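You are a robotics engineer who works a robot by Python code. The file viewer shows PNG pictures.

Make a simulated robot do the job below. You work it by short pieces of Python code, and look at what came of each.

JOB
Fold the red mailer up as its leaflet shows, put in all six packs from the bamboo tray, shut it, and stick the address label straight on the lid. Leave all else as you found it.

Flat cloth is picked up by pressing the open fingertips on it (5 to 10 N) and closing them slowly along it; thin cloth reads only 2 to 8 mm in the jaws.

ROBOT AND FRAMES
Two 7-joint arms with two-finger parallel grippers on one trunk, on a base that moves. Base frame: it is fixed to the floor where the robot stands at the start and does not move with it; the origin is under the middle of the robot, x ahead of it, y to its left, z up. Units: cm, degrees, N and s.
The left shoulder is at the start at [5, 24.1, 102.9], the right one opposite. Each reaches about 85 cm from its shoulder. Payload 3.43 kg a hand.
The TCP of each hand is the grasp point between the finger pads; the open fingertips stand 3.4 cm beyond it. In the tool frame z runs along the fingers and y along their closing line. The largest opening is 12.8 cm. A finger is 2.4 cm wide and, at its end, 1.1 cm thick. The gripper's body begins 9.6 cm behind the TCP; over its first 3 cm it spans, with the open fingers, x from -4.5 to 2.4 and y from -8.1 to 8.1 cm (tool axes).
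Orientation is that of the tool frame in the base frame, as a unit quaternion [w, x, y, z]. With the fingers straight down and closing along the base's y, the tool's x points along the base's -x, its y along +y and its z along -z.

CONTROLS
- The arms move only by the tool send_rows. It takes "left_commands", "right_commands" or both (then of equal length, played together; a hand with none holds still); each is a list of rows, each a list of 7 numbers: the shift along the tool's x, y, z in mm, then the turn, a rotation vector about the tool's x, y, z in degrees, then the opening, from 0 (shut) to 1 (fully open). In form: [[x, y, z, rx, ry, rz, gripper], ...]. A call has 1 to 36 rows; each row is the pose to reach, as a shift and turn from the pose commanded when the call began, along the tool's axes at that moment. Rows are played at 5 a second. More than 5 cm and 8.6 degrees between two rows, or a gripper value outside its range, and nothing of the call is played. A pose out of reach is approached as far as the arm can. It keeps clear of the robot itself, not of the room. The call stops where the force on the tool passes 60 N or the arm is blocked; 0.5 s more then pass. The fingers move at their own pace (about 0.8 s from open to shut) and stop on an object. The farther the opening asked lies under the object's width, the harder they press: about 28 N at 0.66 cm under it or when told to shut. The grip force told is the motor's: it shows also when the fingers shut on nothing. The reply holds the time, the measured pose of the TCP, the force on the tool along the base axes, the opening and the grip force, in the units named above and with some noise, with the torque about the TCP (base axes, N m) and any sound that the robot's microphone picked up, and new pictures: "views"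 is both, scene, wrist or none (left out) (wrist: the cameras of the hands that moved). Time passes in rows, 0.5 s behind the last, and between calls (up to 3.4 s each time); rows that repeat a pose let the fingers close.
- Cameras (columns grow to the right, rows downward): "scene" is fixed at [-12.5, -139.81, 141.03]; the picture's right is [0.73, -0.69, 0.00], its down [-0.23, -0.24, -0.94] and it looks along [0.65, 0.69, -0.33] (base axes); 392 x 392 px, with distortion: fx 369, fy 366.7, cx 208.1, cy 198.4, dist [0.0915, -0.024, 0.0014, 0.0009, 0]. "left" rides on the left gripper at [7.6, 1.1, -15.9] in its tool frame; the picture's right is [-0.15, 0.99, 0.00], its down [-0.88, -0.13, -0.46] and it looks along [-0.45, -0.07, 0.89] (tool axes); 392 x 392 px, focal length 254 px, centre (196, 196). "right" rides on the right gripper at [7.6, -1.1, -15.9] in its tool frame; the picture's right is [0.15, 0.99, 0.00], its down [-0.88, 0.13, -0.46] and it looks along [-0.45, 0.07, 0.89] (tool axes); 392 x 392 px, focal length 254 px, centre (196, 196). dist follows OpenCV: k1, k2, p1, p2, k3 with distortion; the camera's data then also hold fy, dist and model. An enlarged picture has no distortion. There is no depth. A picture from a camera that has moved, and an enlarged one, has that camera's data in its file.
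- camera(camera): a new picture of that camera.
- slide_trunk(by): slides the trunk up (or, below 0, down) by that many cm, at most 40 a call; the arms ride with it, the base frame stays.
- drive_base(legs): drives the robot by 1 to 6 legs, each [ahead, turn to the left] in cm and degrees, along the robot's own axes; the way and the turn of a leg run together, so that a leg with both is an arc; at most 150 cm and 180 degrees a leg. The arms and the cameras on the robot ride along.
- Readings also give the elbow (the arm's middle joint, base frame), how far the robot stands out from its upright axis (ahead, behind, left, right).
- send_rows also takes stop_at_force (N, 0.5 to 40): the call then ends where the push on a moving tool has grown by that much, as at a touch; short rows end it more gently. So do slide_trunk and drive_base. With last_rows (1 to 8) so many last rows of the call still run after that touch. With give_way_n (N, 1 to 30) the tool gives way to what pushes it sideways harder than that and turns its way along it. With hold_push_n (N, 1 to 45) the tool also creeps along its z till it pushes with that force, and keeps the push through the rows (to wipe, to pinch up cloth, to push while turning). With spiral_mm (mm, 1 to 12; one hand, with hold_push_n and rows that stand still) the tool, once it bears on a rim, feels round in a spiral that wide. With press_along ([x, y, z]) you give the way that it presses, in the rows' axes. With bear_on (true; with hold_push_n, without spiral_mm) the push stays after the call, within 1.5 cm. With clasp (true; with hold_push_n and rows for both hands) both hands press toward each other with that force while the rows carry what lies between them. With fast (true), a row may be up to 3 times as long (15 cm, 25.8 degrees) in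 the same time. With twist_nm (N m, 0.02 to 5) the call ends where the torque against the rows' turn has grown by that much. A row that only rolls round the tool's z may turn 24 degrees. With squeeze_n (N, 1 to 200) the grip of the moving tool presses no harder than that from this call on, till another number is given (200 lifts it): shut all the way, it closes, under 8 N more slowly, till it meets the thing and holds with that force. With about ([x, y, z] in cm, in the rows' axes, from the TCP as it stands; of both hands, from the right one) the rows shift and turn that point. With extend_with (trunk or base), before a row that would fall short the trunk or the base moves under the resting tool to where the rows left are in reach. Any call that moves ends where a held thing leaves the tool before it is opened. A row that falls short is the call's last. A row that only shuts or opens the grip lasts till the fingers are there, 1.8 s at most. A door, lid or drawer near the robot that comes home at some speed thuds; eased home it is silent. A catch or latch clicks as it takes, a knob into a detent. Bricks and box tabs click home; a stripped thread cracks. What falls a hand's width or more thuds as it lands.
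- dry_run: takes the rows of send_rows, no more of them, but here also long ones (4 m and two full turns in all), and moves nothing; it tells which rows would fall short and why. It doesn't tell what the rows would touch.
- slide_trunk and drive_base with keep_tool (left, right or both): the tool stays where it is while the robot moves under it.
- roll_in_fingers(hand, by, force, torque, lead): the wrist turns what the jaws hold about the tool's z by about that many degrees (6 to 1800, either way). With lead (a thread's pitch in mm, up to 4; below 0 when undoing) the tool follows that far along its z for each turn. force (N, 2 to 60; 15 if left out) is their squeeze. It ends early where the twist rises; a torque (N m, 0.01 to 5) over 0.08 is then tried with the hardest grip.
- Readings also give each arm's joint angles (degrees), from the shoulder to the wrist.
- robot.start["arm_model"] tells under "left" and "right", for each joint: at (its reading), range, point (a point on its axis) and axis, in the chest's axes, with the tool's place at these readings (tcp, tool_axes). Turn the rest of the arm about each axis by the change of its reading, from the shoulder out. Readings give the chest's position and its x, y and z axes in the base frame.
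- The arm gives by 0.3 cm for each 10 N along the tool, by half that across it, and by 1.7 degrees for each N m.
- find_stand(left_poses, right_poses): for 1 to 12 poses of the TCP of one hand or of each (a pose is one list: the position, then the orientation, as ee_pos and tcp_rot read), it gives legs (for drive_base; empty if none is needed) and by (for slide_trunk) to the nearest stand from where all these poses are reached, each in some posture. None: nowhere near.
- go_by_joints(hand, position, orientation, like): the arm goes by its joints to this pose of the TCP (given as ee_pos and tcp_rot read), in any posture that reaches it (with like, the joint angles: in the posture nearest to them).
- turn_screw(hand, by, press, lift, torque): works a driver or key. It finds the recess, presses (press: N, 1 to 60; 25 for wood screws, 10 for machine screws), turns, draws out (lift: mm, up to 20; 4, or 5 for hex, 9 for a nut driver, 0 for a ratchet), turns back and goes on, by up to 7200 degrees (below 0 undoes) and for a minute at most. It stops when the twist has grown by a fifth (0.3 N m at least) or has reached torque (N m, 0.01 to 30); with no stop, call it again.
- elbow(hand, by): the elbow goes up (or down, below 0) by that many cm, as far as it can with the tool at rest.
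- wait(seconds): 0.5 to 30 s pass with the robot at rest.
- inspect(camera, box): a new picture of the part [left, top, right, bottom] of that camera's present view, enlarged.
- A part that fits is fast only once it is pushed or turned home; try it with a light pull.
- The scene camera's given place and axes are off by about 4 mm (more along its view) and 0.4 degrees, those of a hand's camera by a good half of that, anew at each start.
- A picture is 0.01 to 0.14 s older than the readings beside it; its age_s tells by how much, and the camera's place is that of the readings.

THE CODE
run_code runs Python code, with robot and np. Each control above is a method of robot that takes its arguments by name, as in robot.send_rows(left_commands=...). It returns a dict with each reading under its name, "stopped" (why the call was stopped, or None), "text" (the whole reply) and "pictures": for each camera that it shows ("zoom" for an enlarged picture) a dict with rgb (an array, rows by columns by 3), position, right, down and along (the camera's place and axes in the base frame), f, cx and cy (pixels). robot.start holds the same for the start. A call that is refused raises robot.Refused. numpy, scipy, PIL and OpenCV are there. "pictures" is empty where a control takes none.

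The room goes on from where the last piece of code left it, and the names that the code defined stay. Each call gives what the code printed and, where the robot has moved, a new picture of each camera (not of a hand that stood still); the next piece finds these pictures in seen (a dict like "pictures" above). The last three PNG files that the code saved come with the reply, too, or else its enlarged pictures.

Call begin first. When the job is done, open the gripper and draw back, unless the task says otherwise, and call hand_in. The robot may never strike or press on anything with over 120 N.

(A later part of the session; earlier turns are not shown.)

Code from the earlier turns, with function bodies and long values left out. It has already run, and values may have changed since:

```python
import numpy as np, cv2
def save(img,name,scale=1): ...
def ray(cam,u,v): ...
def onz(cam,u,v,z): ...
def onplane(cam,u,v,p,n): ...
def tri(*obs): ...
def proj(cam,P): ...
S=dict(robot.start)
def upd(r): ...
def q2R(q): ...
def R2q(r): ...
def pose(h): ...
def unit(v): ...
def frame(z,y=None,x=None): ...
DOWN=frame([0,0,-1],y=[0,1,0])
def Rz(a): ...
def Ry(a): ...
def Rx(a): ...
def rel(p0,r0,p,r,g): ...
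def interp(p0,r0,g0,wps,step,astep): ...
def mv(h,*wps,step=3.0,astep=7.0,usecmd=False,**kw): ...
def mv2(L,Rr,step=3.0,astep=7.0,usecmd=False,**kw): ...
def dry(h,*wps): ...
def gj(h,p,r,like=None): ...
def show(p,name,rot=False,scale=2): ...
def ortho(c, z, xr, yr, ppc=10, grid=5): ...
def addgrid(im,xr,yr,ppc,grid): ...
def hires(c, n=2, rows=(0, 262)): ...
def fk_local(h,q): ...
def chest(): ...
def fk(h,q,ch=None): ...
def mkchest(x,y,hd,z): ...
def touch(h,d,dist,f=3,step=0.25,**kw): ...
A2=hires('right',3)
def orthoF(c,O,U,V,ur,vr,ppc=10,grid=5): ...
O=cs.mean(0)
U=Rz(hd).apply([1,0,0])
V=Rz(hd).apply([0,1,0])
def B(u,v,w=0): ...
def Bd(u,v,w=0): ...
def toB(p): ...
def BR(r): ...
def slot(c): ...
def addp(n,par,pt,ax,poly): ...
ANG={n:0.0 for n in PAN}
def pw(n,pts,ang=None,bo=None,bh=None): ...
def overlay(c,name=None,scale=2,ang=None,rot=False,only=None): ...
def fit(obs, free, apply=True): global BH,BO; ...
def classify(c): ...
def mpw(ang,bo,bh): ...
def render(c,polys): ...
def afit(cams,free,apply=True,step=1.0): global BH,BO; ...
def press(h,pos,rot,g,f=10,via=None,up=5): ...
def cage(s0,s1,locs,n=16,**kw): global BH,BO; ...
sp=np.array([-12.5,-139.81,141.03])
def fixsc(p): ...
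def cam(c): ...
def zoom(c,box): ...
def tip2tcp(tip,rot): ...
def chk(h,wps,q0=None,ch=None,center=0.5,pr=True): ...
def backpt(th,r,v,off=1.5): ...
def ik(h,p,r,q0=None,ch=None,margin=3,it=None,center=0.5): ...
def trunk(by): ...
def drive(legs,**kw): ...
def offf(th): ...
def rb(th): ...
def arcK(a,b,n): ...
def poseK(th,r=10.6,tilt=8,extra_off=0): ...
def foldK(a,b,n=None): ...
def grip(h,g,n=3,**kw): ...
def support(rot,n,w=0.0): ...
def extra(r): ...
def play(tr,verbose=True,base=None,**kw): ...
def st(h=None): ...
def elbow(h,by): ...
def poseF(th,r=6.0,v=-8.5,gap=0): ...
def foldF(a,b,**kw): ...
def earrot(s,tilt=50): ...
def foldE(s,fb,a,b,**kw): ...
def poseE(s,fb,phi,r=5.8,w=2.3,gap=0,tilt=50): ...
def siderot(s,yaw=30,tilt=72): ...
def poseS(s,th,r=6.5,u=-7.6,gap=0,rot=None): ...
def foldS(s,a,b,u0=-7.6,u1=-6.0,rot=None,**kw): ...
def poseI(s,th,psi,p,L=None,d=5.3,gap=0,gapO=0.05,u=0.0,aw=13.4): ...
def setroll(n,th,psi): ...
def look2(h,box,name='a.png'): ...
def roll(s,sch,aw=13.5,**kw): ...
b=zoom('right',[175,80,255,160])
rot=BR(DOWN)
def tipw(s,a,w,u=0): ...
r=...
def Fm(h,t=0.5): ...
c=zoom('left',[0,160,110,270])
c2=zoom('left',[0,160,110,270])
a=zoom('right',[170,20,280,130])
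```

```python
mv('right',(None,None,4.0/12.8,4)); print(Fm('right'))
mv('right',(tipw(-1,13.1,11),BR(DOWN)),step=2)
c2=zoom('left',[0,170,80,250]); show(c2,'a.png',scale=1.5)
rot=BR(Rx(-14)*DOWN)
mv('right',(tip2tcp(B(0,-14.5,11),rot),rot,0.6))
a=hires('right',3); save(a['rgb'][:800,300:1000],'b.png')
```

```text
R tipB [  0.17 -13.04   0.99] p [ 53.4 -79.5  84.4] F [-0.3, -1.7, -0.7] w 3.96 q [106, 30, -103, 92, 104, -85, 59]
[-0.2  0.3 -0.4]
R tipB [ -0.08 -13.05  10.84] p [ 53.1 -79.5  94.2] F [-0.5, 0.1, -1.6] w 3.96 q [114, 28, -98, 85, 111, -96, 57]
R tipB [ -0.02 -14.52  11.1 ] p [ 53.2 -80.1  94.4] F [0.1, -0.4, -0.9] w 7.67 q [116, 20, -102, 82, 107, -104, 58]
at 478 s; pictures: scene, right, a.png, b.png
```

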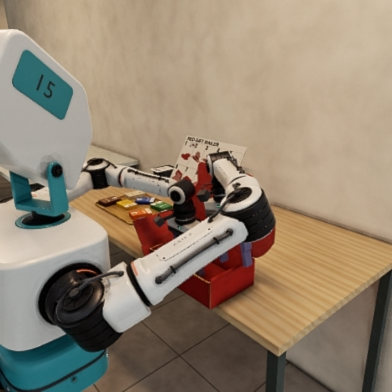

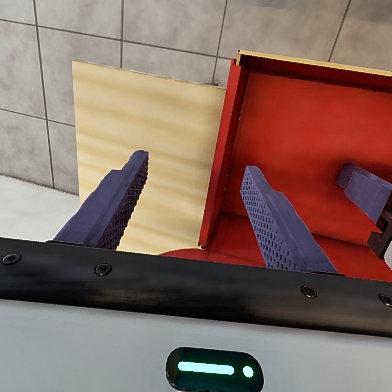

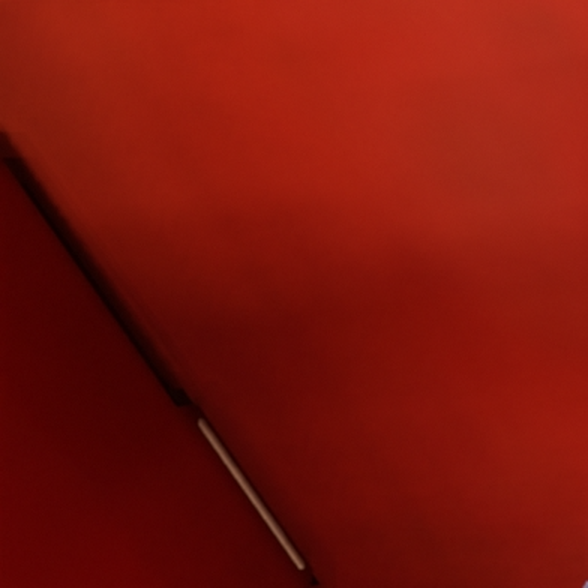

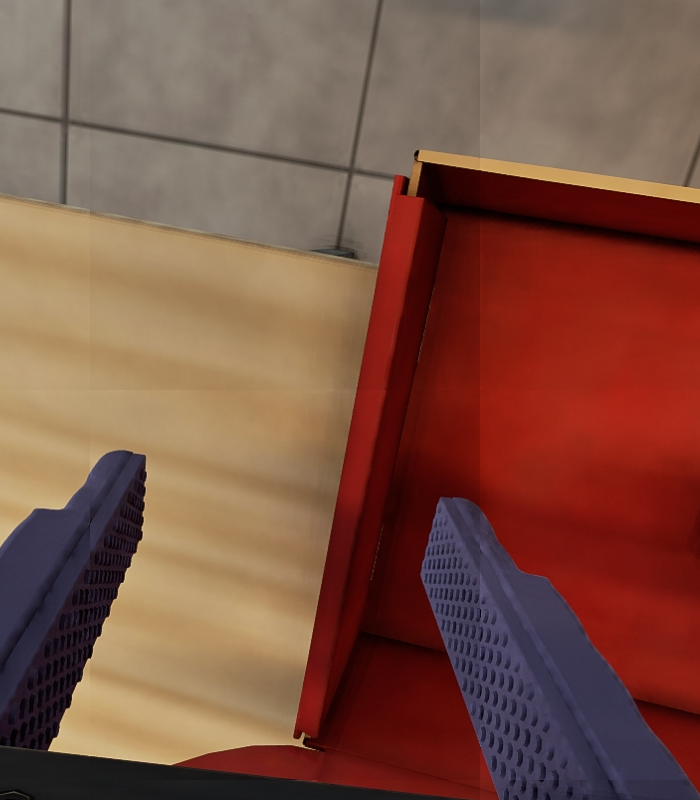

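```python
rot=BR(DOWN)
mv('right',(tipw(-1,12.9,10.5),rot,0.0),(None,None,None,4),(tipw(-1,12.9,9.4),rot))
touch('right',[0,0,-1],1.5,2.5,0.15)
ims=[zoom('left',[0,170,80,250])['rgb']]
for f in (8,16):
    mv('right',(None,None,None,5),hold_push_n=f); ims.append(zoom('left',[0,170,80,250])['rgb'])
save(np.hstack(ims),'a.png')
```

```text
R tipB [ -0.06 -12.89   9.44] p [ 53.1 -79.3  92.8] F [0.6, -0.1, 0.8] w 0.0 q [113, 29, -98, 86, 110, -95, 57]
STOPPED stopped in row 6 (right hand): the force on the tool changed by as much as was asked; the commanded pose now l
R tipB [ -0.05 -12.88   8.85] p [ 53.2 -79.3  92.2] F [-0.1, 0.2, 0.3] w 0.0 q [112, 29, -98, 87, 110, -94, 57]
R tipB [ -0.05 -12.85   8.8 ] p [ 53.1 -79.3  92.2] F [-0.2, -1.6, 8.1] w 0.0 q [112, 29, -98, 87, 109, -94, 57]
R tipB [ -0.04 -12.73   8.69] p [ 53.2 -79.2  92.1] F [1.5, -1.6, 17.7] w 0.0 q [112, 29, -98, 87, 109, -94, 57]
at 484 s; pictures: scene, right, a.png
```

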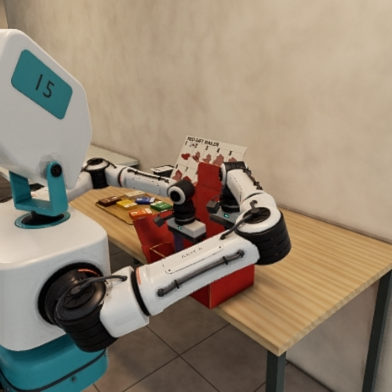

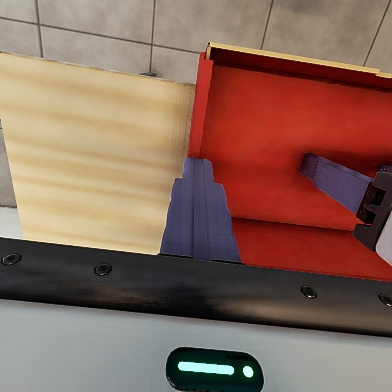

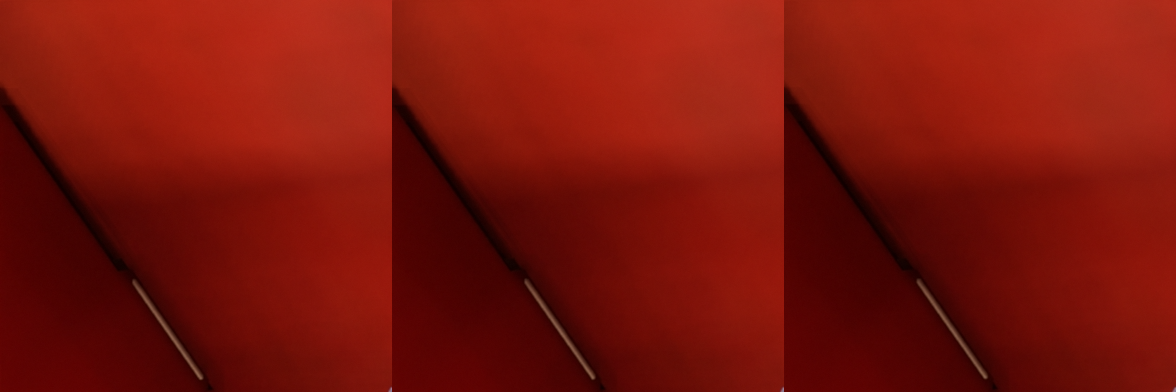

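```python
import os,glob
mv('right',(tipw(-1,12.9,11),BR(DOWN)),step=0.7)
fs=sorted(glob.glob('*left*.png')); print(fs[-14:])
```

```text
R tipB [  0.16 -12.95  10.27] p [ 53.3 -79.4  93.7] F [-0.8, 0.7, 0.0] w 0.0 q [113, 28, -97, 86, 110, -96, 57]
[]
at 485 s; pictures: scene, right
```

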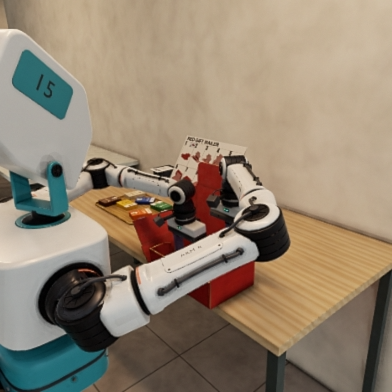

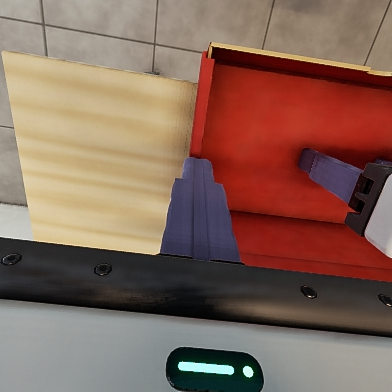

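```python
def enh(im,g=0.55): return (255*(np.asarray(im)/255.)**g).astype(np.uint8)
def zat(c,P,size=60):
    k=cam(c); u,v=proj(k,P)[0]; u=int(np.clip(u-size/2,0,392-size)); v=int(np.clip(v-size/2,0,392-size))
    return zoom(c,[u,v,u+size,v+size])
p,r=pose('left'); mv('left',(p+[0,0,2],None),(p+[-2,0,12],None),([46,-44,104],DOWN))
rot=BR(Rx(-24)*Ry(-5)*DOWN)
dry('right',(tip2tcp(B(0,-10,11),rot),rot),(tip2tcp(B(1,-7,5),rot),rot))
mv('right',(tip2tcp(B(0,-8,11),rot),rot,0.0),(tip2tcp(B(1,-6,4),rot),rot))
a=zat('right',B(-4.6,-12.6,0.3),66); b=zat('right',B(4.6,-12.6,0.3),60)
show(enh(a['rgb']),'a.png'); show(enh(b['rgb']),'b.png')
```

```text
L tipB [-7.5  22.41 19.84] p [ 46.2 -43.9 103.2] F [0.0, 0.1, 0.3] w 7.99 q [128, 44, -95, 97, 120, -108, 57]
every row is in reach
R tipB [ 0.89 -6.11  4.09] p [ 53.9 -71.2  87.2] F [-0.5, -0.3, 0.1] w 0.0 q [112, -1, -111, 73, 104, -98, 66]
at 490 s; pictures: scene, right, left, a.png, b.png
```

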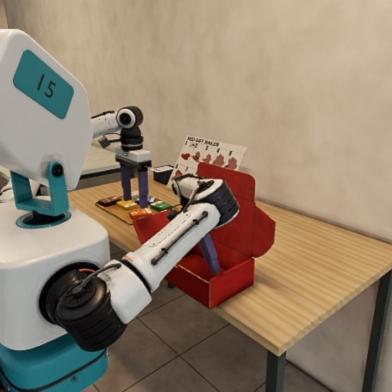

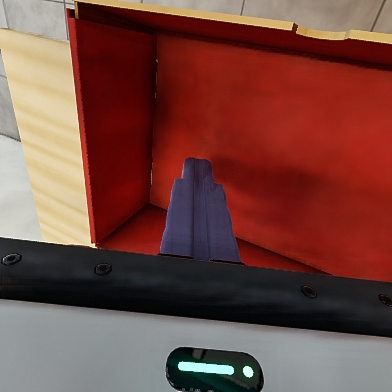

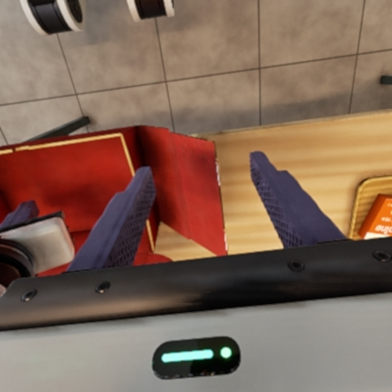

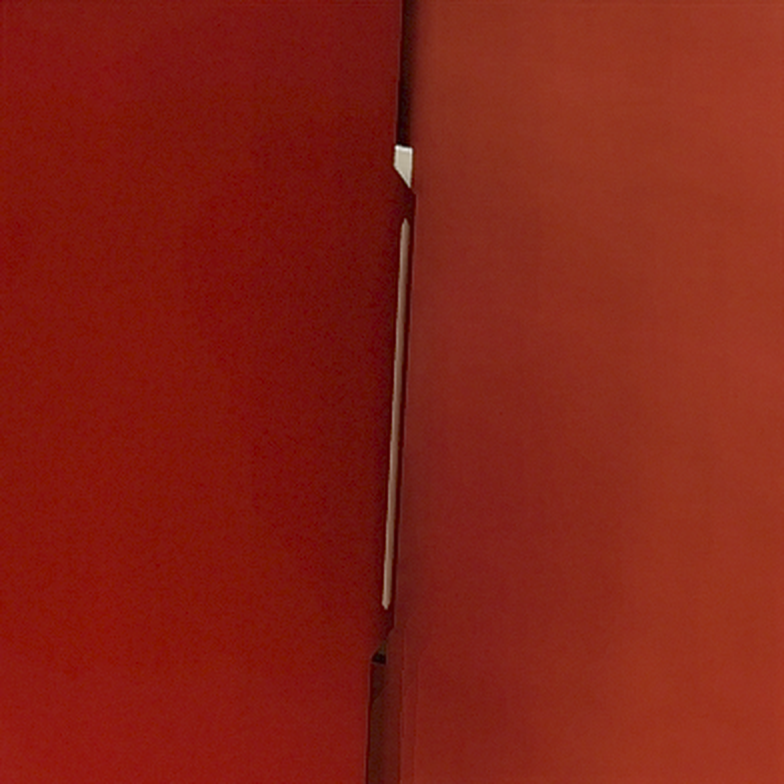

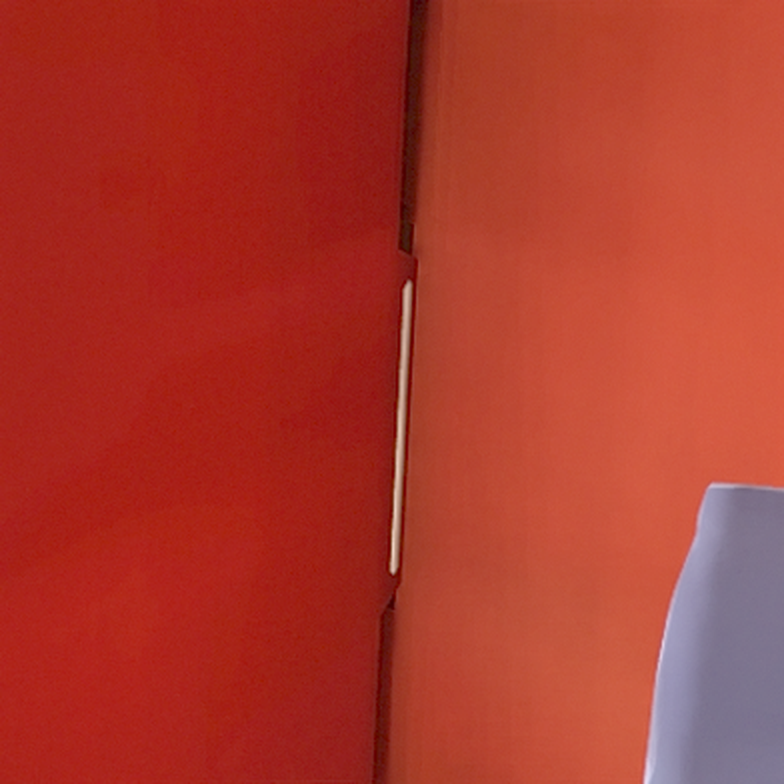

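```python
mv('right',(tip2tcp(B(0,-8,12),BR(DOWN)),BR(DOWN)))
rr=BR(Rx(8)*DOWN)
press('right',tip2tcp(B(0,-12.3,9.0),rr),rr,0.0,15,up=2.5)
rl=BR(Rx(-47)*DOWN)
W=[(tip2tcp(B(-2,6,20),rl),rl,0.0),(tip2tcp(B(-1,-3,12),rl),rl),(tip2tcp(B(-1,-7,4),rl),rl),(tip2tcp(B(-0.5,-10.5,1.5),rl),rl)]
dry('left',*W)
r=mv('left',*W,step=2)
a=zat('left',B(-4.6,-12.6,0.3),66); show(enh(a['rgb']),'a.png',scale=1.3)
```

```text
R tipB [-0.04 -7.86 12.13] p [ 53.2 -74.3  95.5] F [-0.1, 1.0, 0.0] w 0.0 q [117, 20, -99, 80, 115, -95, 59]
R tipB [ -0.02 -12.33   9.41] p [ 53.2 -79.2  92.8] F [0.2, 0.6, -0.4] w 0.0 q [112, 34, -97, 89, 113, -89, 55]
STOPPED stopped in row 6 (right hand): the force on the tool changed by as much as was asked; the commanded pose now l
R tipB [  0.01 -12.41   8.87] p [ 53.2 -79.3  92.2] F [-0.8, 0.4, 0.9] w 0.0 q [113, 34, -99, 89, 114, -88, 55]
R tipB [  0.09 -12.32   8.7 ] p [ 53.3 -79.2  92.1] F [-1.1, -0.4, 14.8] w 0.0 q [112, 34, -99, 89, 113, -88, 54]
every row is in reach
L tipB [ -0.37 -10.42   1.46] p [ 52.9 -74.4  83.8] F [0.0, 0.2, 0.7] w 0.02 q [91, 25, -96, 90, 117, -43, 53]
at 500 s; pictures: scene, right, left, a.png
```

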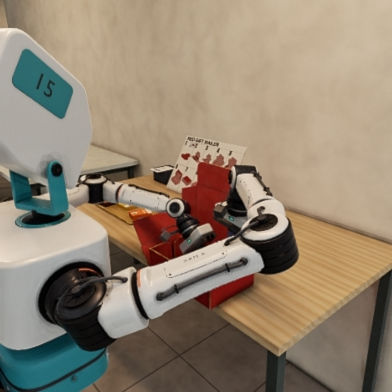

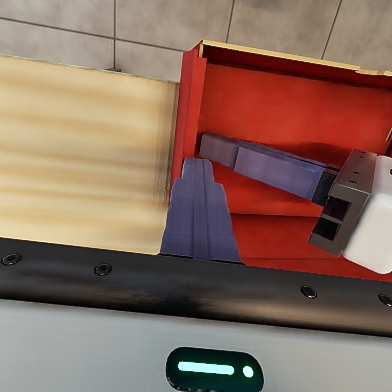

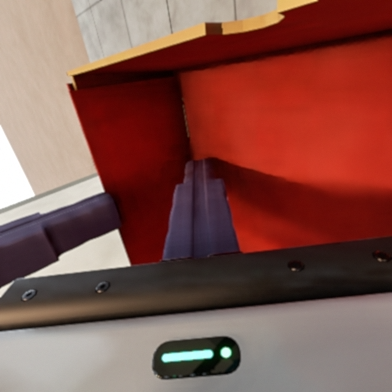

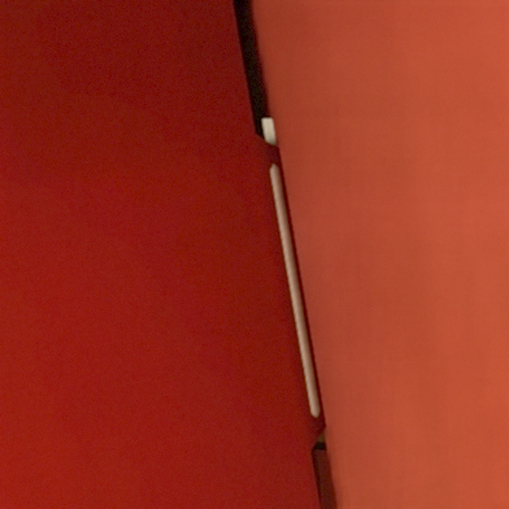

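```python
ims=[]
touch('left',Bd(0,-1,0),2.2,3,0.15)
pa=[float(a) for a in pose('left')[1].inv().apply(Bd(0,-1,0))]
for f in (5,9):
    mv('left',(None,None,None,5),hold_push_n=f,press_along=pa); st('right')
    ims.append(enh(zat('left',B(-4.6,-12.6,0.3),66)['rgb']))
save(np.hstack(ims),'a.png',1.3)
```

```text
STOPPED stopped in row 12 (left hand): the force on the tool changed by as much as was asked; the commanded pose now l
L tipB [ -0.51 -11.83   1.53] p [ 52.7 -75.8  83.9] F [-0.2, 0.8, 1.4] w 0.02 q [91, 23, -96, 89, 116, -42, 55]
L tipB [ -0.5  -11.87   1.53] p [ 52.7 -75.8  83.9] F [-0.4, 4.4, 1.3] w 0.02 q [91, 22, -96, 89, 116, -43, 55]
R tipB [  0.11 -12.34   8.69] p [ 53.3 -79.2  92.1] F [-1.2, -0.8, 13.9] w 0.0 q [112, 34, -99, 89, 113, -87, 54]
L tipB [ -0.42 -11.97   1.53] p [ 52.8 -75.9  83.9] F [-1.4, 8.4, 2.4] w 0.02 q [91, 22, -96, 89, 116, -43, 55]
R tipB [  0.12 -12.34   8.68] p [ 53.3 -79.2  92. ] F [-0.5, -1.8, 14.5] w 0.0 q [112, 34, -99, 89, 113, -87, 54]
at 506 s; pictures: scene, left, a.png
```

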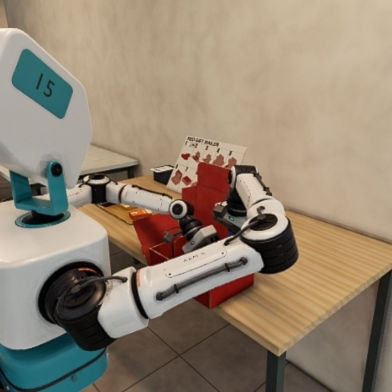

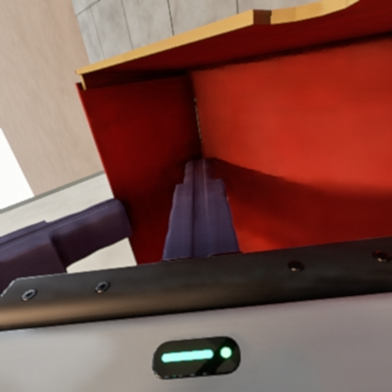

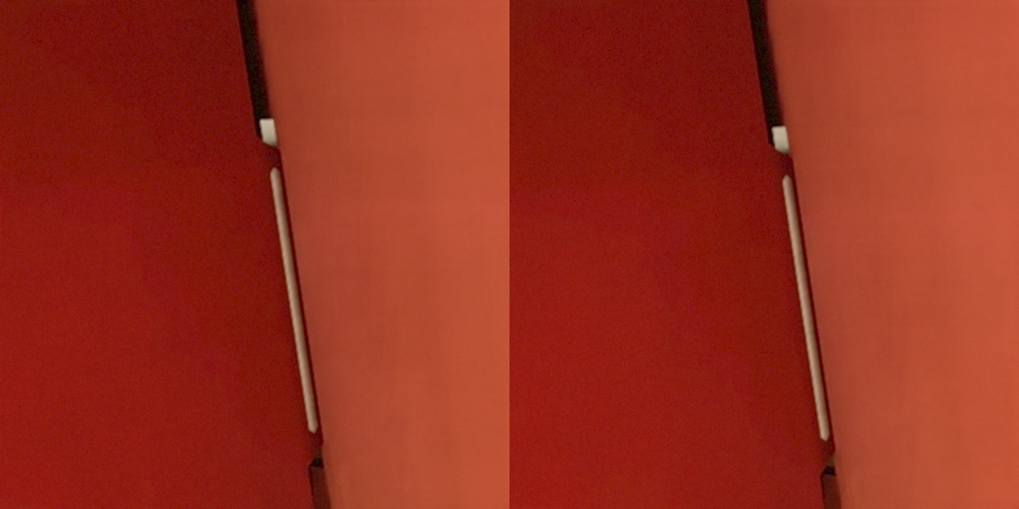

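```python
p,r=pose('left'); mv('left',(p+Bd(0,0.8,0),None),step=0.4)
nV=Bd(0,1,0)
def hgt(c,pts,sc):
    # heights on the vertical plane through the first point (taken on the floor's top)
    P0_=onz(c,pts[0][0]/sc,pts[0][1]/sc,80.3)
    return [toB(onplane(c,u/sc,v/sc,P0_,nV)).round(2) for u,v in pts]
print(hgt(b,[(408,424),(400.5,427),(389.5,429)],2))
a=zat('left',B(-4.6,-12.6,0.3),50); show(enh(a['rgb']),'a.png')
TAB_L=a
k=zoom('scene',[128,205,168,245]); show(k,'b.png')
k2=A2; save(orthoF(A2,O,U,V,(1.5,7.5),(-32,-29),100,0.5),'c.png')
```

```text
L tipB [ -0.43 -11.42   1.44] p [ 52.8 -75.4  83.8] F [0.0, -0.5, 0.0] w 0.02 q [91, 23, -96, 89, 116, -43, 54]
[array([  4.77, -12.49,   0.3 ]), array([  4.75, -12.49,   0.41]), array([  4.7 , -12.49,   0.58])]
at 507 s; pictures: scene, left, a.png, b.png, c.png
```

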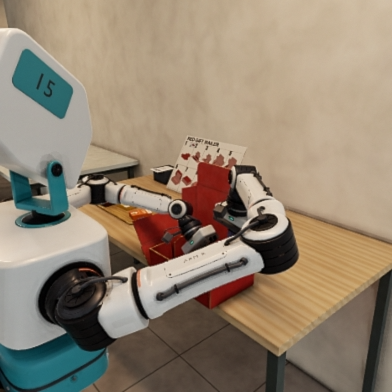

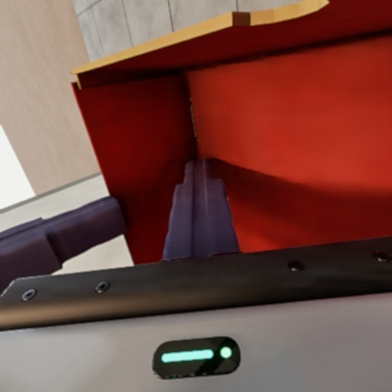

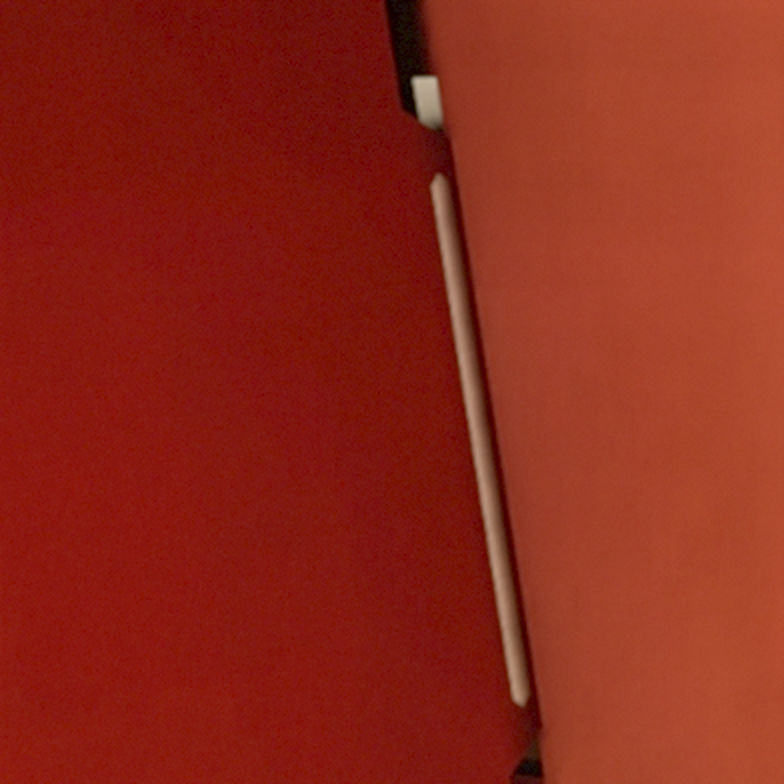

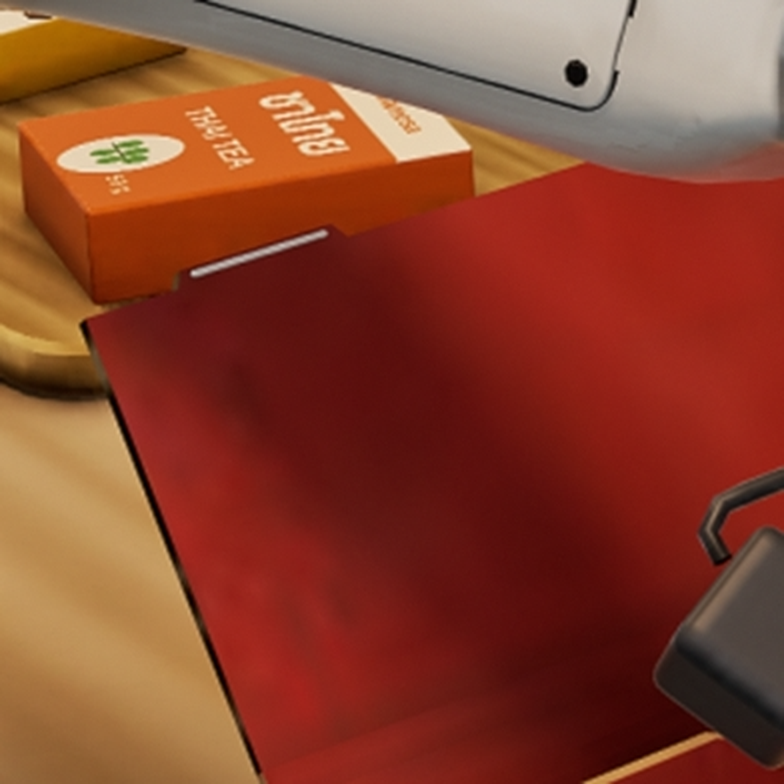

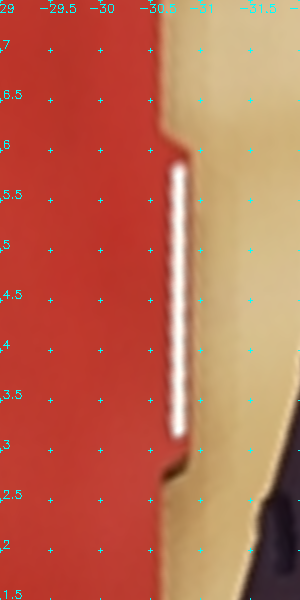

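```python
p,r=pose('right'); mv('right',(p+[0,0,1],None),step=0.5)
rr=BR(DOWN)
mv('right',(tip2tcp(B(0,-12.0,9.6),rr),rr),(None,None,None,2),step=0.5)
mv('right',(tip2tcp(B(0,-12.0,9.3),rr),rr),(None,None,None,2),step=0.5)
touch('right',[0,0,-1],1.2,2.5,0.12)
ims=[enh(zat('left',B(-4.6,-12.6,0.3),60)['rgb'])]
for f in (10,20):
    mv('right',(None,None,None,5),hold_push_n=f,bear_on=True); ims.append(enh(zat('left',B(-4.6,-12.6,0.3),60)['rgb']))
save(np.hstack(ims),'a.png')
```

```text
R tipB [  0.04 -12.37   8.96] p [ 53.2 -79.3  92.3] F [0.1, 0.5, 0.3] w 0.0 q [112, 34, -99, 89, 113, -88, 55]
R tipB [ -0.01 -12.     9.29] p [ 53.2 -78.4  92.7] F [0.4, -0.4, -0.8] w 0.0 q [115, 27, -100, 87, 111, -92, 58]
R tipB [ -0.01 -12.02   9.28] p [ 53.2 -78.4  92.7] F [0.3, 0.5, -0.4] w 0.0 q [115, 27, -100, 86, 112, -93, 58]
STOPPED stopped in row 8 (right hand): the force on the tool changed by as much as was asked; the commanded pose now l
R tipB [ -0.12 -12.06   8.83] p [ 53.1 -78.5  92.2] F [1.0, 0.8, 0.8] w 0.0 q [114, 27, -100, 87, 111, -92, 58]
R tipB [ -0.03 -11.9    8.62] p [ 53.2 -78.3  92. ] F [0.3, -0.3, 8.8] w 0.0 q [114, 27, -100, 87, 111, -92, 58]
R tipB [  0.07 -12.05   7.49] p [ 53.3 -78.5  90.9] F [0.2, -0.1, -0.3] w 0.0 q [113, 27, -101, 88, 110, -91, 58]
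at 515 s; pictures: scene, right, a.png
```

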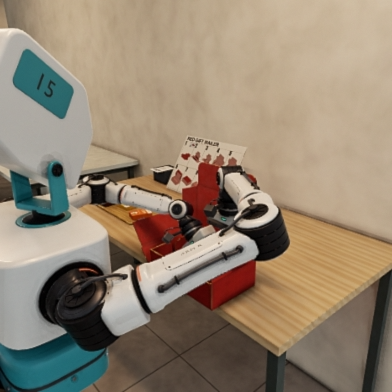

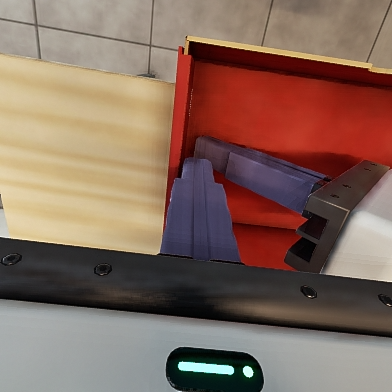

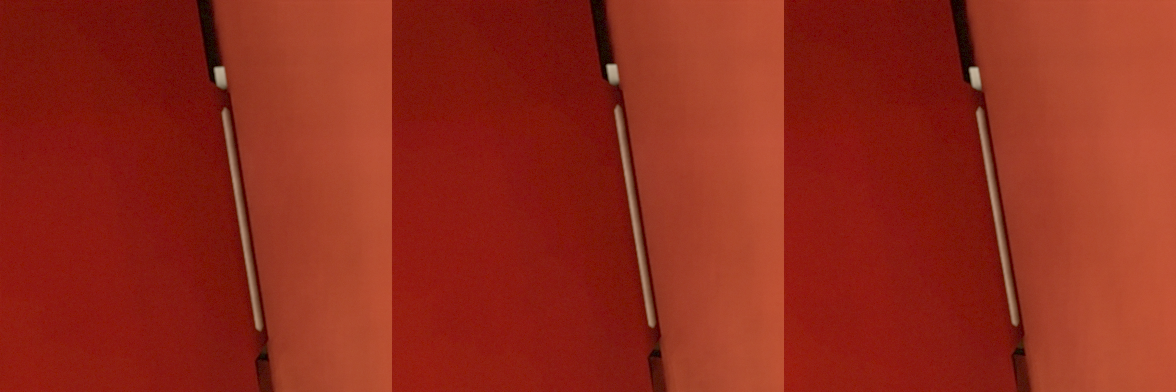

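```python
SND=[]
def _wrap(name):
    f=getattr(robot,name)
    def g(**kw):
        r=f(**kw)
        for l in r['text'].split('\n'):
            if any(w in l.lower() for w in('sound','click','thud','crack','microph','heard')): SND.append(l); print('SOUND:',l)
        return r
    return g
_cam=_wrap('camera'); _ins=_wrap('inspect')
def cam(c):
    p=_cam(camera=c)['pictures'][c]; return fixsc(p) if c=='scene' else p
def zoom(c,box):
    p=_ins(camera=c,box=[int(b) for b in box])['pictures']['zoom']; return fixsc(p) if c=='scene' else p
p,r=pose('right'); mv('right',(p+[0,0,5],None),(p+[-5,-8,8],None),step=1.5)
p,r=pose('left'); mv('left',(tip2tcp(B(-1,-7,4),r),r),(tip2tcp(B(-1,-3,12),r),r),(tip2tcp(B(-3,12,20),BR(Rx(-15)*DOWN)),BR(Rx(-15)*DOWN),1.0),step=2)
rot=BR(Ry(-28)*DOWN)
dry('right',(tip2tcp(B(-12,-12,11),rot),rot))
mv('right',(tip2tcp(B(-6,-12,13),BR(Ry(-20)*DOWN)),BR(Ry(-20)*DOWN),1.0),(tip2tcp(B(-6,-12.3,6.5),rot),rot),step=2) if False else None
```

```text
R tipB [ -4.83 -20.05  15.47] p [ 48.3 -86.4  98.9] F [0.5, -1.0, 0.9] w 0.0 q [122, 42, -96, 96, 115, -102, 55]
L tipB [-2.87 11.83 20.09] p [ 50.6 -53.7 103.4] F [0.6, 1.0, 0.2] w 12.79 q [122, 36, -92, 87, 124, -95, 56]
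every row is in reach
at 522 s; pictures: scene, right, left
```

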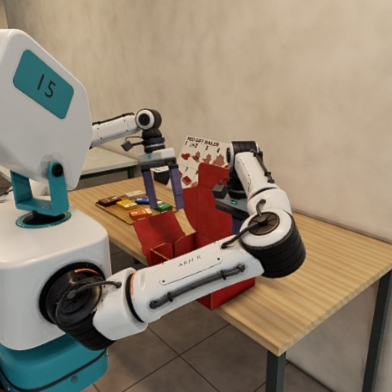

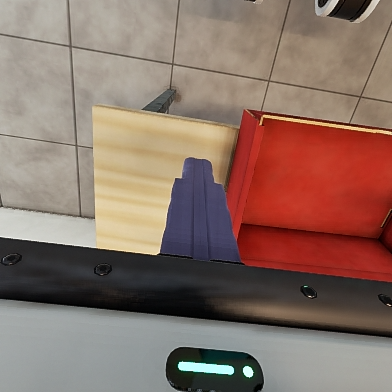

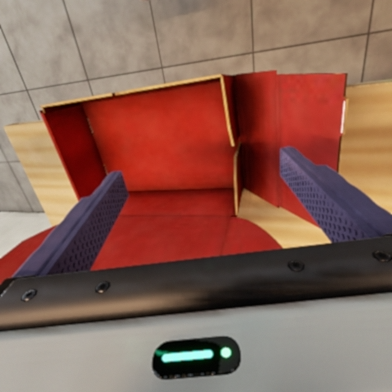

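```python
rot=BR(Ry(-25)*DOWN)
r=mv('right',(tip2tcp(B(-12,-13,13),BR(Ry(-15)*DOWN)),BR(Ry(-15)*DOWN),1.0),(tip2tcp(B(-12.5,-12.6,4),rot),rot),step=2)
a=zat('right',B(-8.6,-13.4,8.3),60); show(enh(a['rgb'],0.7),'a.png',True)
```

```text
R tipB [-12.48 -12.74   4.17] p [ 39.3 -79.   87.2] F [-0.2, 1.0, 0.1] w 12.8 q [121, 40, -104, 142, 85, -80, 102]
at 526 s; pictures: scene, right, a.png
```

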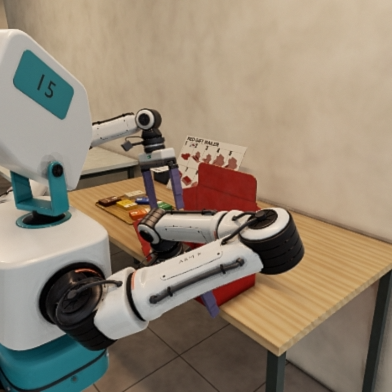

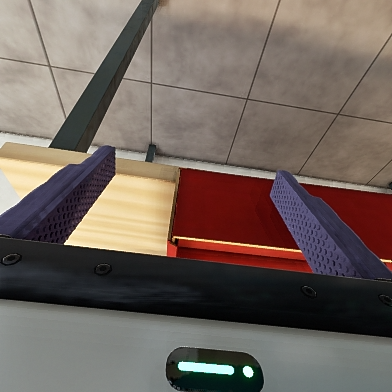

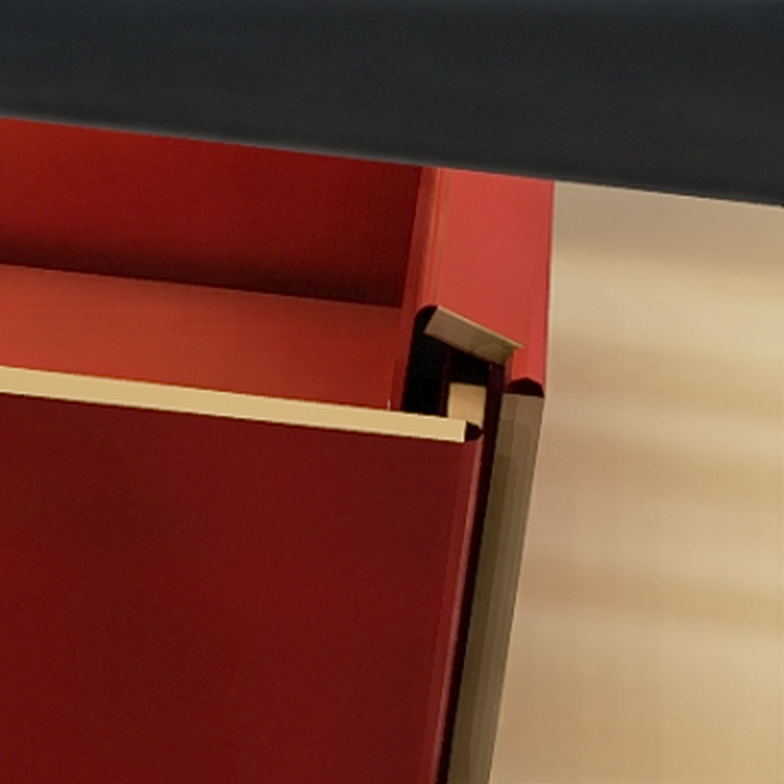

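```python
ANG.update(PR=68,IR=112,SR=90,F=85,K=90)
mv('right',(tip2tcp(B(-12,-14,14),BR(Ry(-15)*DOWN)),BR(Ry(-15)*DOWN)),(tip2tcp(B(-4,-16,17),BR(Rx(10)*DOWN)),BR(Rx(10)*DOWN)),step=2)
A=hires('right',2);L=hires('left',2); afit([A,L],['x','y','h'],step=0.4)
save(np.hstack([overlay(A,None,.75)[:420],overlay(L,None,.75)[:420]]),'a.png')
def brace(s,Ipw,aO=13.7,p=25,L=6.0,u=0.0,back=0):
    e=np.array([np.sin(np.radians(p)),-np.cos(np.radians(p))]); f=-np.array([np.cos(np.radians(p)),np.sin(np.radians(p))])
    Ip=np.array([aO-L*e[0],Ipw]); c=Ip+e*L/2-(3.4+back)*f
    return B(u,s*c[0],c[1]),BR(Rx(-s*(90-p))*DOWN),L/12.8
dry('right',brace(-1,10,back=5),brace(-1,9),brace(-1,7.8))
```

```text
R tipB [ -3.97 -15.99  17.01] p [ 49.2 -83.  100.4] F [-0.3, -0.2, -0.3] w 12.8 q [121, 41, -94, 93, 120, -96, 54]
fit 34715 -> 28126.0 BO [ 53.8  -66.85  80.  ] BH 1.10 {}
every row is in reach
at 528 s; pictures: scene, right, a.png
```

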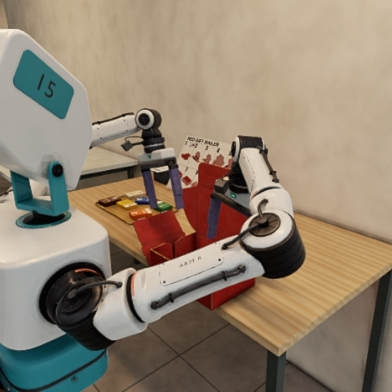

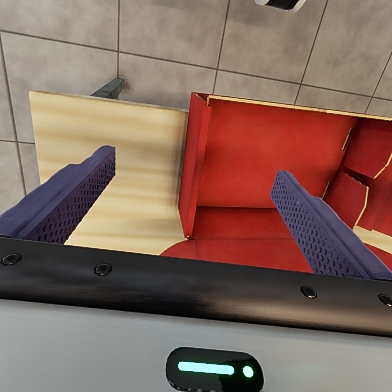

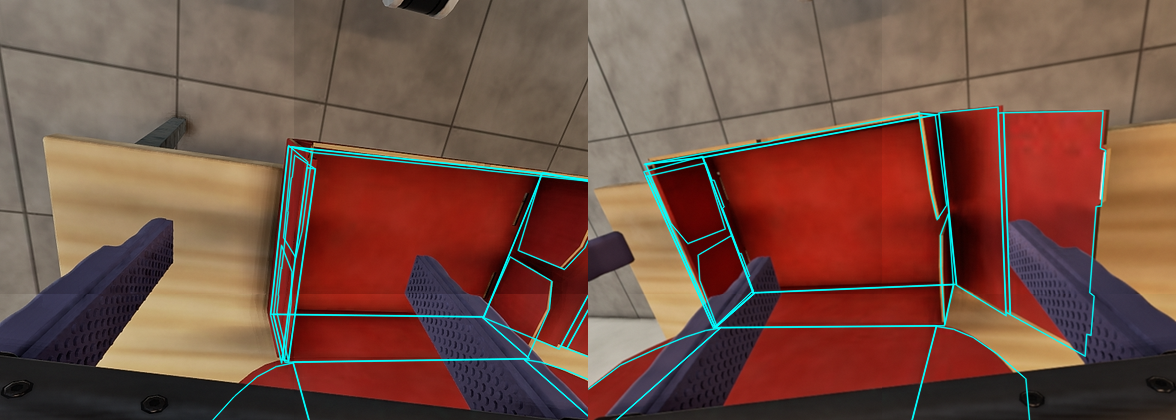

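```python
def classify(c):
    im=c['rgb'].astype(np.float32); r,g,b=im[...,0],im[...,1],im[...,2]
    red=(r>30)&(g<0.45*r)&(b<0.45*r)&(g-b<0.15*r)
    bg=(r>60)&(g>0.62*r)&(g<0.97*r)&(b<0.94*g)
    if np.linalg.norm(np.array(c['position'])-sp)>1:
        H_,W_=r.shape; yy=(np.arange(H_)[:,None]-c['cy'])/c['f']
        ok=np.broadcast_to(yy<0.16,r.shape); bg&=ok; red&=np.broadcast_to(yy<0.32,r.shape)
    return red,bg
afit([A,L],['x','y','h'],step=0.4)
mv('right',brace(-1,13,back=5),brace(-1,9.6,back=3),step=2); mv('right',brace(-1,8.7,aO=13.85),step=0.7)
rl=BR(Rx(-47)*DOWN)
W=[(tip2tcp(B(-2,6,20),rl),rl,0.0),(tip2tcp(B(-1,-3,12),rl),rl),(tip2tcp(B(-0.5,-7,4),rl),rl),(tip2tcp(B(0,-10.8,1.35),rl),rl)]
r=mv('left',*W,step=2)
touch('left',Bd(0,-1,0),2.2,3,0.15)
```

```text
fit 7374 -> 7346.0 BO [ 53.8  -66.85  80.  ] BH 1.09 {}
R tipB [ -0.09 -14.98   7.89] p [ 54.  -84.9  89.3] F [0.5, -1.0, -0.7] w 6.03 q [81, 60, -83, 83, 149, -71, 8]
R tipB [ -0.   -12.6    6.14] p [ 54.1 -82.5  87.6] F [0.0, 0.7, 0.6] w 6.03 q [78, 58, -83, 85, 148, -66, 8]
L tipB [ -0.16 -10.66   1.02] p [ 53.8 -75.   83.4] F [-0.9, -0.1, 0.8] w 0.01 q [91, 23, -97, 88, 116, -42, 55]
STOPPED stopped in row 13 (left hand): the force on the tool changed by as much as was asked; the commanded pose now l
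L tipB [ -0.25 -12.29   1.24] p [ 53.8 -76.7  83.6] F [0.2, 0.1, 0.3] w 0.01 q [91, 21, -97, 87, 116, -42, 56]
at 540 s; pictures: scene, right, left
```

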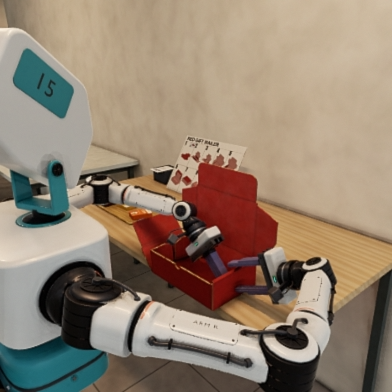

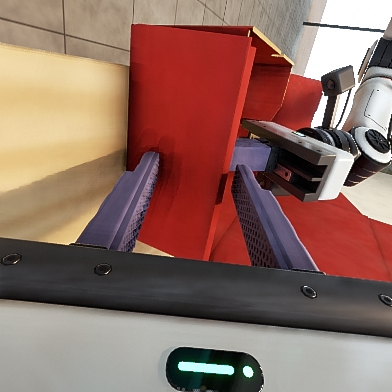

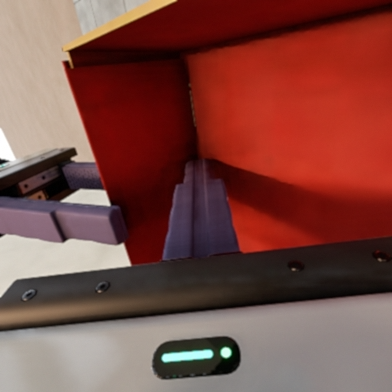

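```python
def pal(h,d): return [float(a) for a in pose(h)[1].inv().apply(unit(d))]
ims=[]
mv('left',(None,None,None,6),hold_push_n=8,press_along=pal('left',Bd(0,-1,0)),bear_on=True); st('right')
ims.append(enh(zat('left',B(-4.6,-12.9,0.3),60)['rgb']))
touch('right',[0,0,-1],1.5,7,0.12); st('left')
ims.append(enh(zat('left',B(-4.6,-12.9,0.3),60)['rgb']))
mv('right',(None,None,None,6),hold_push_n=16,press_along=pal('right',[0,0,-1]),bear_on=True); st('left')
ims.append(enh(zat('left',B(-4.6,-12.9,0.3),60)['rgb']))
save(np.hstack(ims),'a.png')
```

```text
L tipB [ -0.17 -12.63   1.1 ] p [ 53.8 -77.   83.4] F [0.1, 5.6, 1.0] w 0.01 q [91, 20, -97, 86, 115, -42, 57]
R tipB [  0.22 -12.93   6.17] p [ 54.3 -82.8  87.6] F [0.1, -4.3, -0.1] w 6.07 q [78, 58, -83, 84, 148, -67, 8]
STOPPED stopped in row 11 (right hand): the force on the tool changed by as much as was asked; the commanded pose now 
R tipB [  0.19 -13.21   5.11] p [ 54.3 -83.1  86.6] F [-1.3, -3.3, 0.1] w 6.07 q [78, 58, -83, 84, 148, -67, 7]
L tipB [ -0.18 -12.87   1.09] p [ 53.8 -77.2  83.4] F [0.7, 4.6, 0.7] w 0.01 q [91, 20, -97, 86, 115, -42, 57]
R tipB [  0.15 -13.21   4.99] p [ 54.2 -83.1  86.4] F [-2.5, -4.7, 16.5] w 6.26 q [76, 58, -82, 83, 148, -67, 5]
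L tipB [ -0.19 -12.92   1.08] p [ 53.8 -77.3  83.4] F [0.8, 8.0, -0.8] w 0.01 q [91, 19, -97, 86, 115, -42, 57]
at 546 s; pictures: scene, right, left, a.png
```

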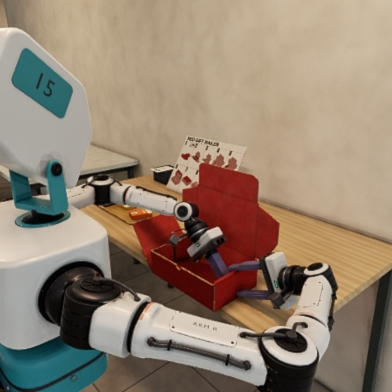

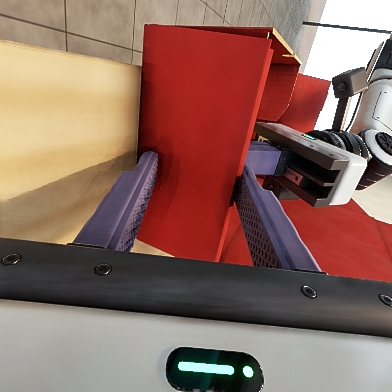

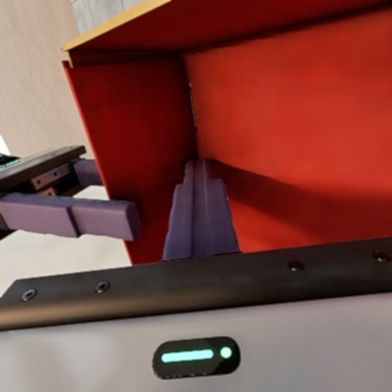

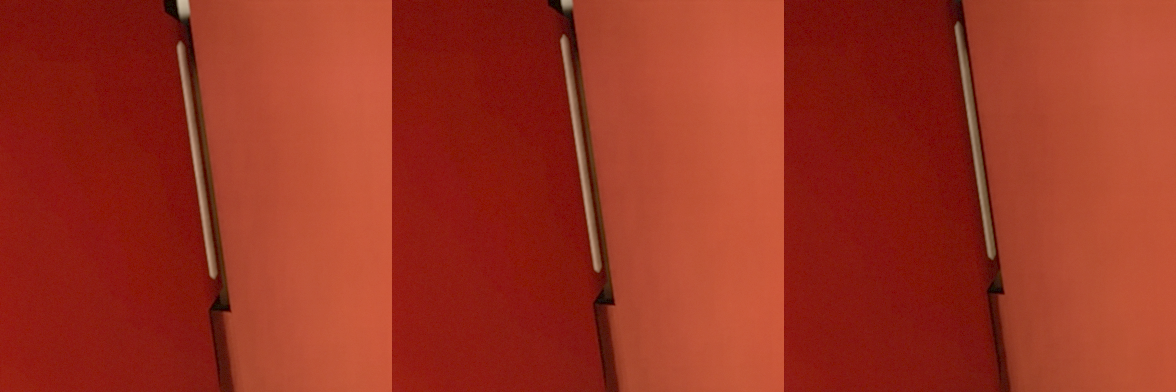

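```python
ims=[]
def tabpic(h,s=-1,u=-5.2,a=13.3): return enh(zat(h,B(u,s*a,0.3),66)['rgb'])
mv('right',(None,None,None,6),hold_push_n=25,press_along=pal('right',[0,0,-1]),bear_on=True); st('left')
ims.append(tabpic('left'))
p,r=pose('left'); mv('left',(p+Bd(0,0.7,0),None),step=0.3); ims.append(tabpic('left'))
p,r=pose('right'); mv('right',(p+Bd(0,-0.3,1.2),None),step=0.3); ims.append(tabpic('left'))
save(np.hstack(ims),'a.png')
```

```text
>> heard: click, click
R tipB [  0.14 -13.19   4.98] p [ 54.2 -83.1  86.4] F [-3.8, -7.3, 25.2] w 6.39 q [76, 58, -82, 83, 149, -67, 4]
L tipB [ -0.18 -12.93   1.06] p [ 53.8 -77.3  83.4] F [0.2, 7.9, -0.1] w 0.01 q [91, 19, -97, 85, 115, -42, 57]
L tipB [ -0.1  -12.45   1.17] p [ 53.9 -76.8  83.5] F [0.5, 0.3, -0.9] w 0.01 q [91, 20, -97, 86, 115, -42, 56]
R tipB [  0.26 -13.23   4.87] p [ 54.4 -83.2  86.3] F [-3.3, 0.0, 6.6] w 6.26 q [76, 58, -82, 83, 148, -67, 6]
at 550 s; pictures: scene, left, a.png
```

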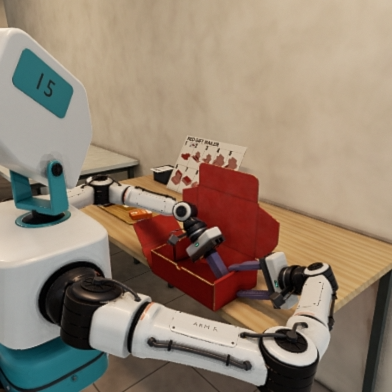

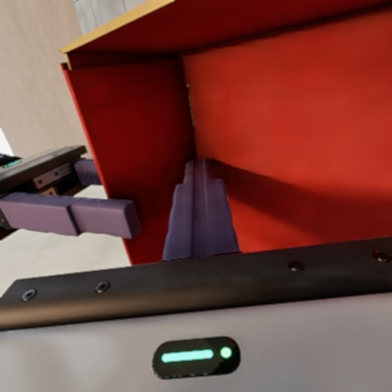

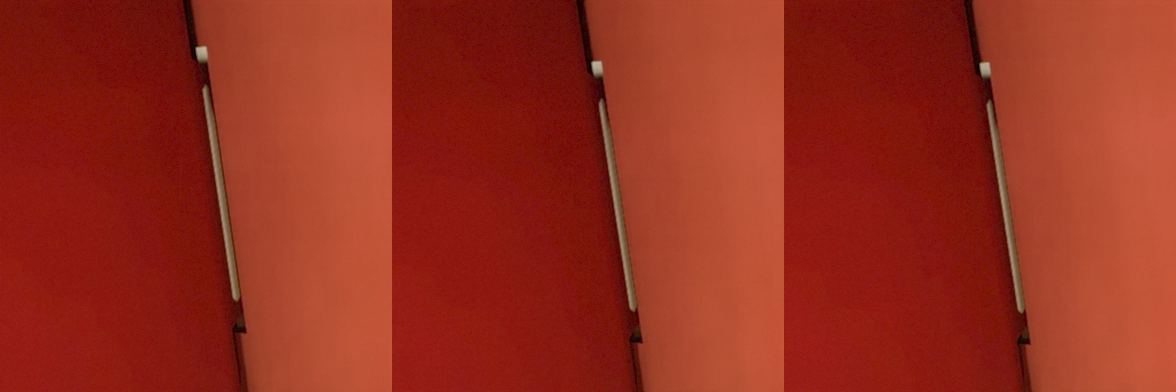

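```python
p,r=pose('right'); mv('right',(p+Bd(0,-0.5,2.0),None),(p+Bd(0,-6,7),None),(tip2tcp(B(-4,-18,17),BR(Rx(10)*DOWN)),BR(Rx(10)*DOWN),1.0),step=1.5)
p,r=pose('left'); mv('left',(tip2tcp(B(-0.5,-7,4),r),r),(tip2tcp(B(-1,-3,12),r),r),(tip2tcp(B(-3,14,20),BR(Rx(-15)*DOWN)),BR(Rx(-15)*DOWN),1.0),step=2)
ANG.update(PR=88,IR=92)
A=hires('right',2);L=hires('left',2); afit([A,L],['x','y','h'],step=0.4)
save(np.hstack([overlay(A,None,.75)[:420],overlay(L,None,.75)[:420]]),'a.png')
```

```text
R tipB [ -4.14 -18.01  16.76] p [ 50.  -85.5 100.1] F [-0.3, -0.6, 0.2] w 12.81 q [116, 44, -90, 91, 117, -101, 51]
L tipB [-2.91 14.02 20.1 ] p [ 50.6 -52.  103.4] F [-1.0, 0.4, -0.4] w 12.82 q [122, 38, -93, 88, 124, -95, 56]
fit 16693 -> 10406.0 BO [ 53.48 -67.41  80.  ] BH 1.68 {}
at 559 s; pictures: scene, right, left, a.png
```

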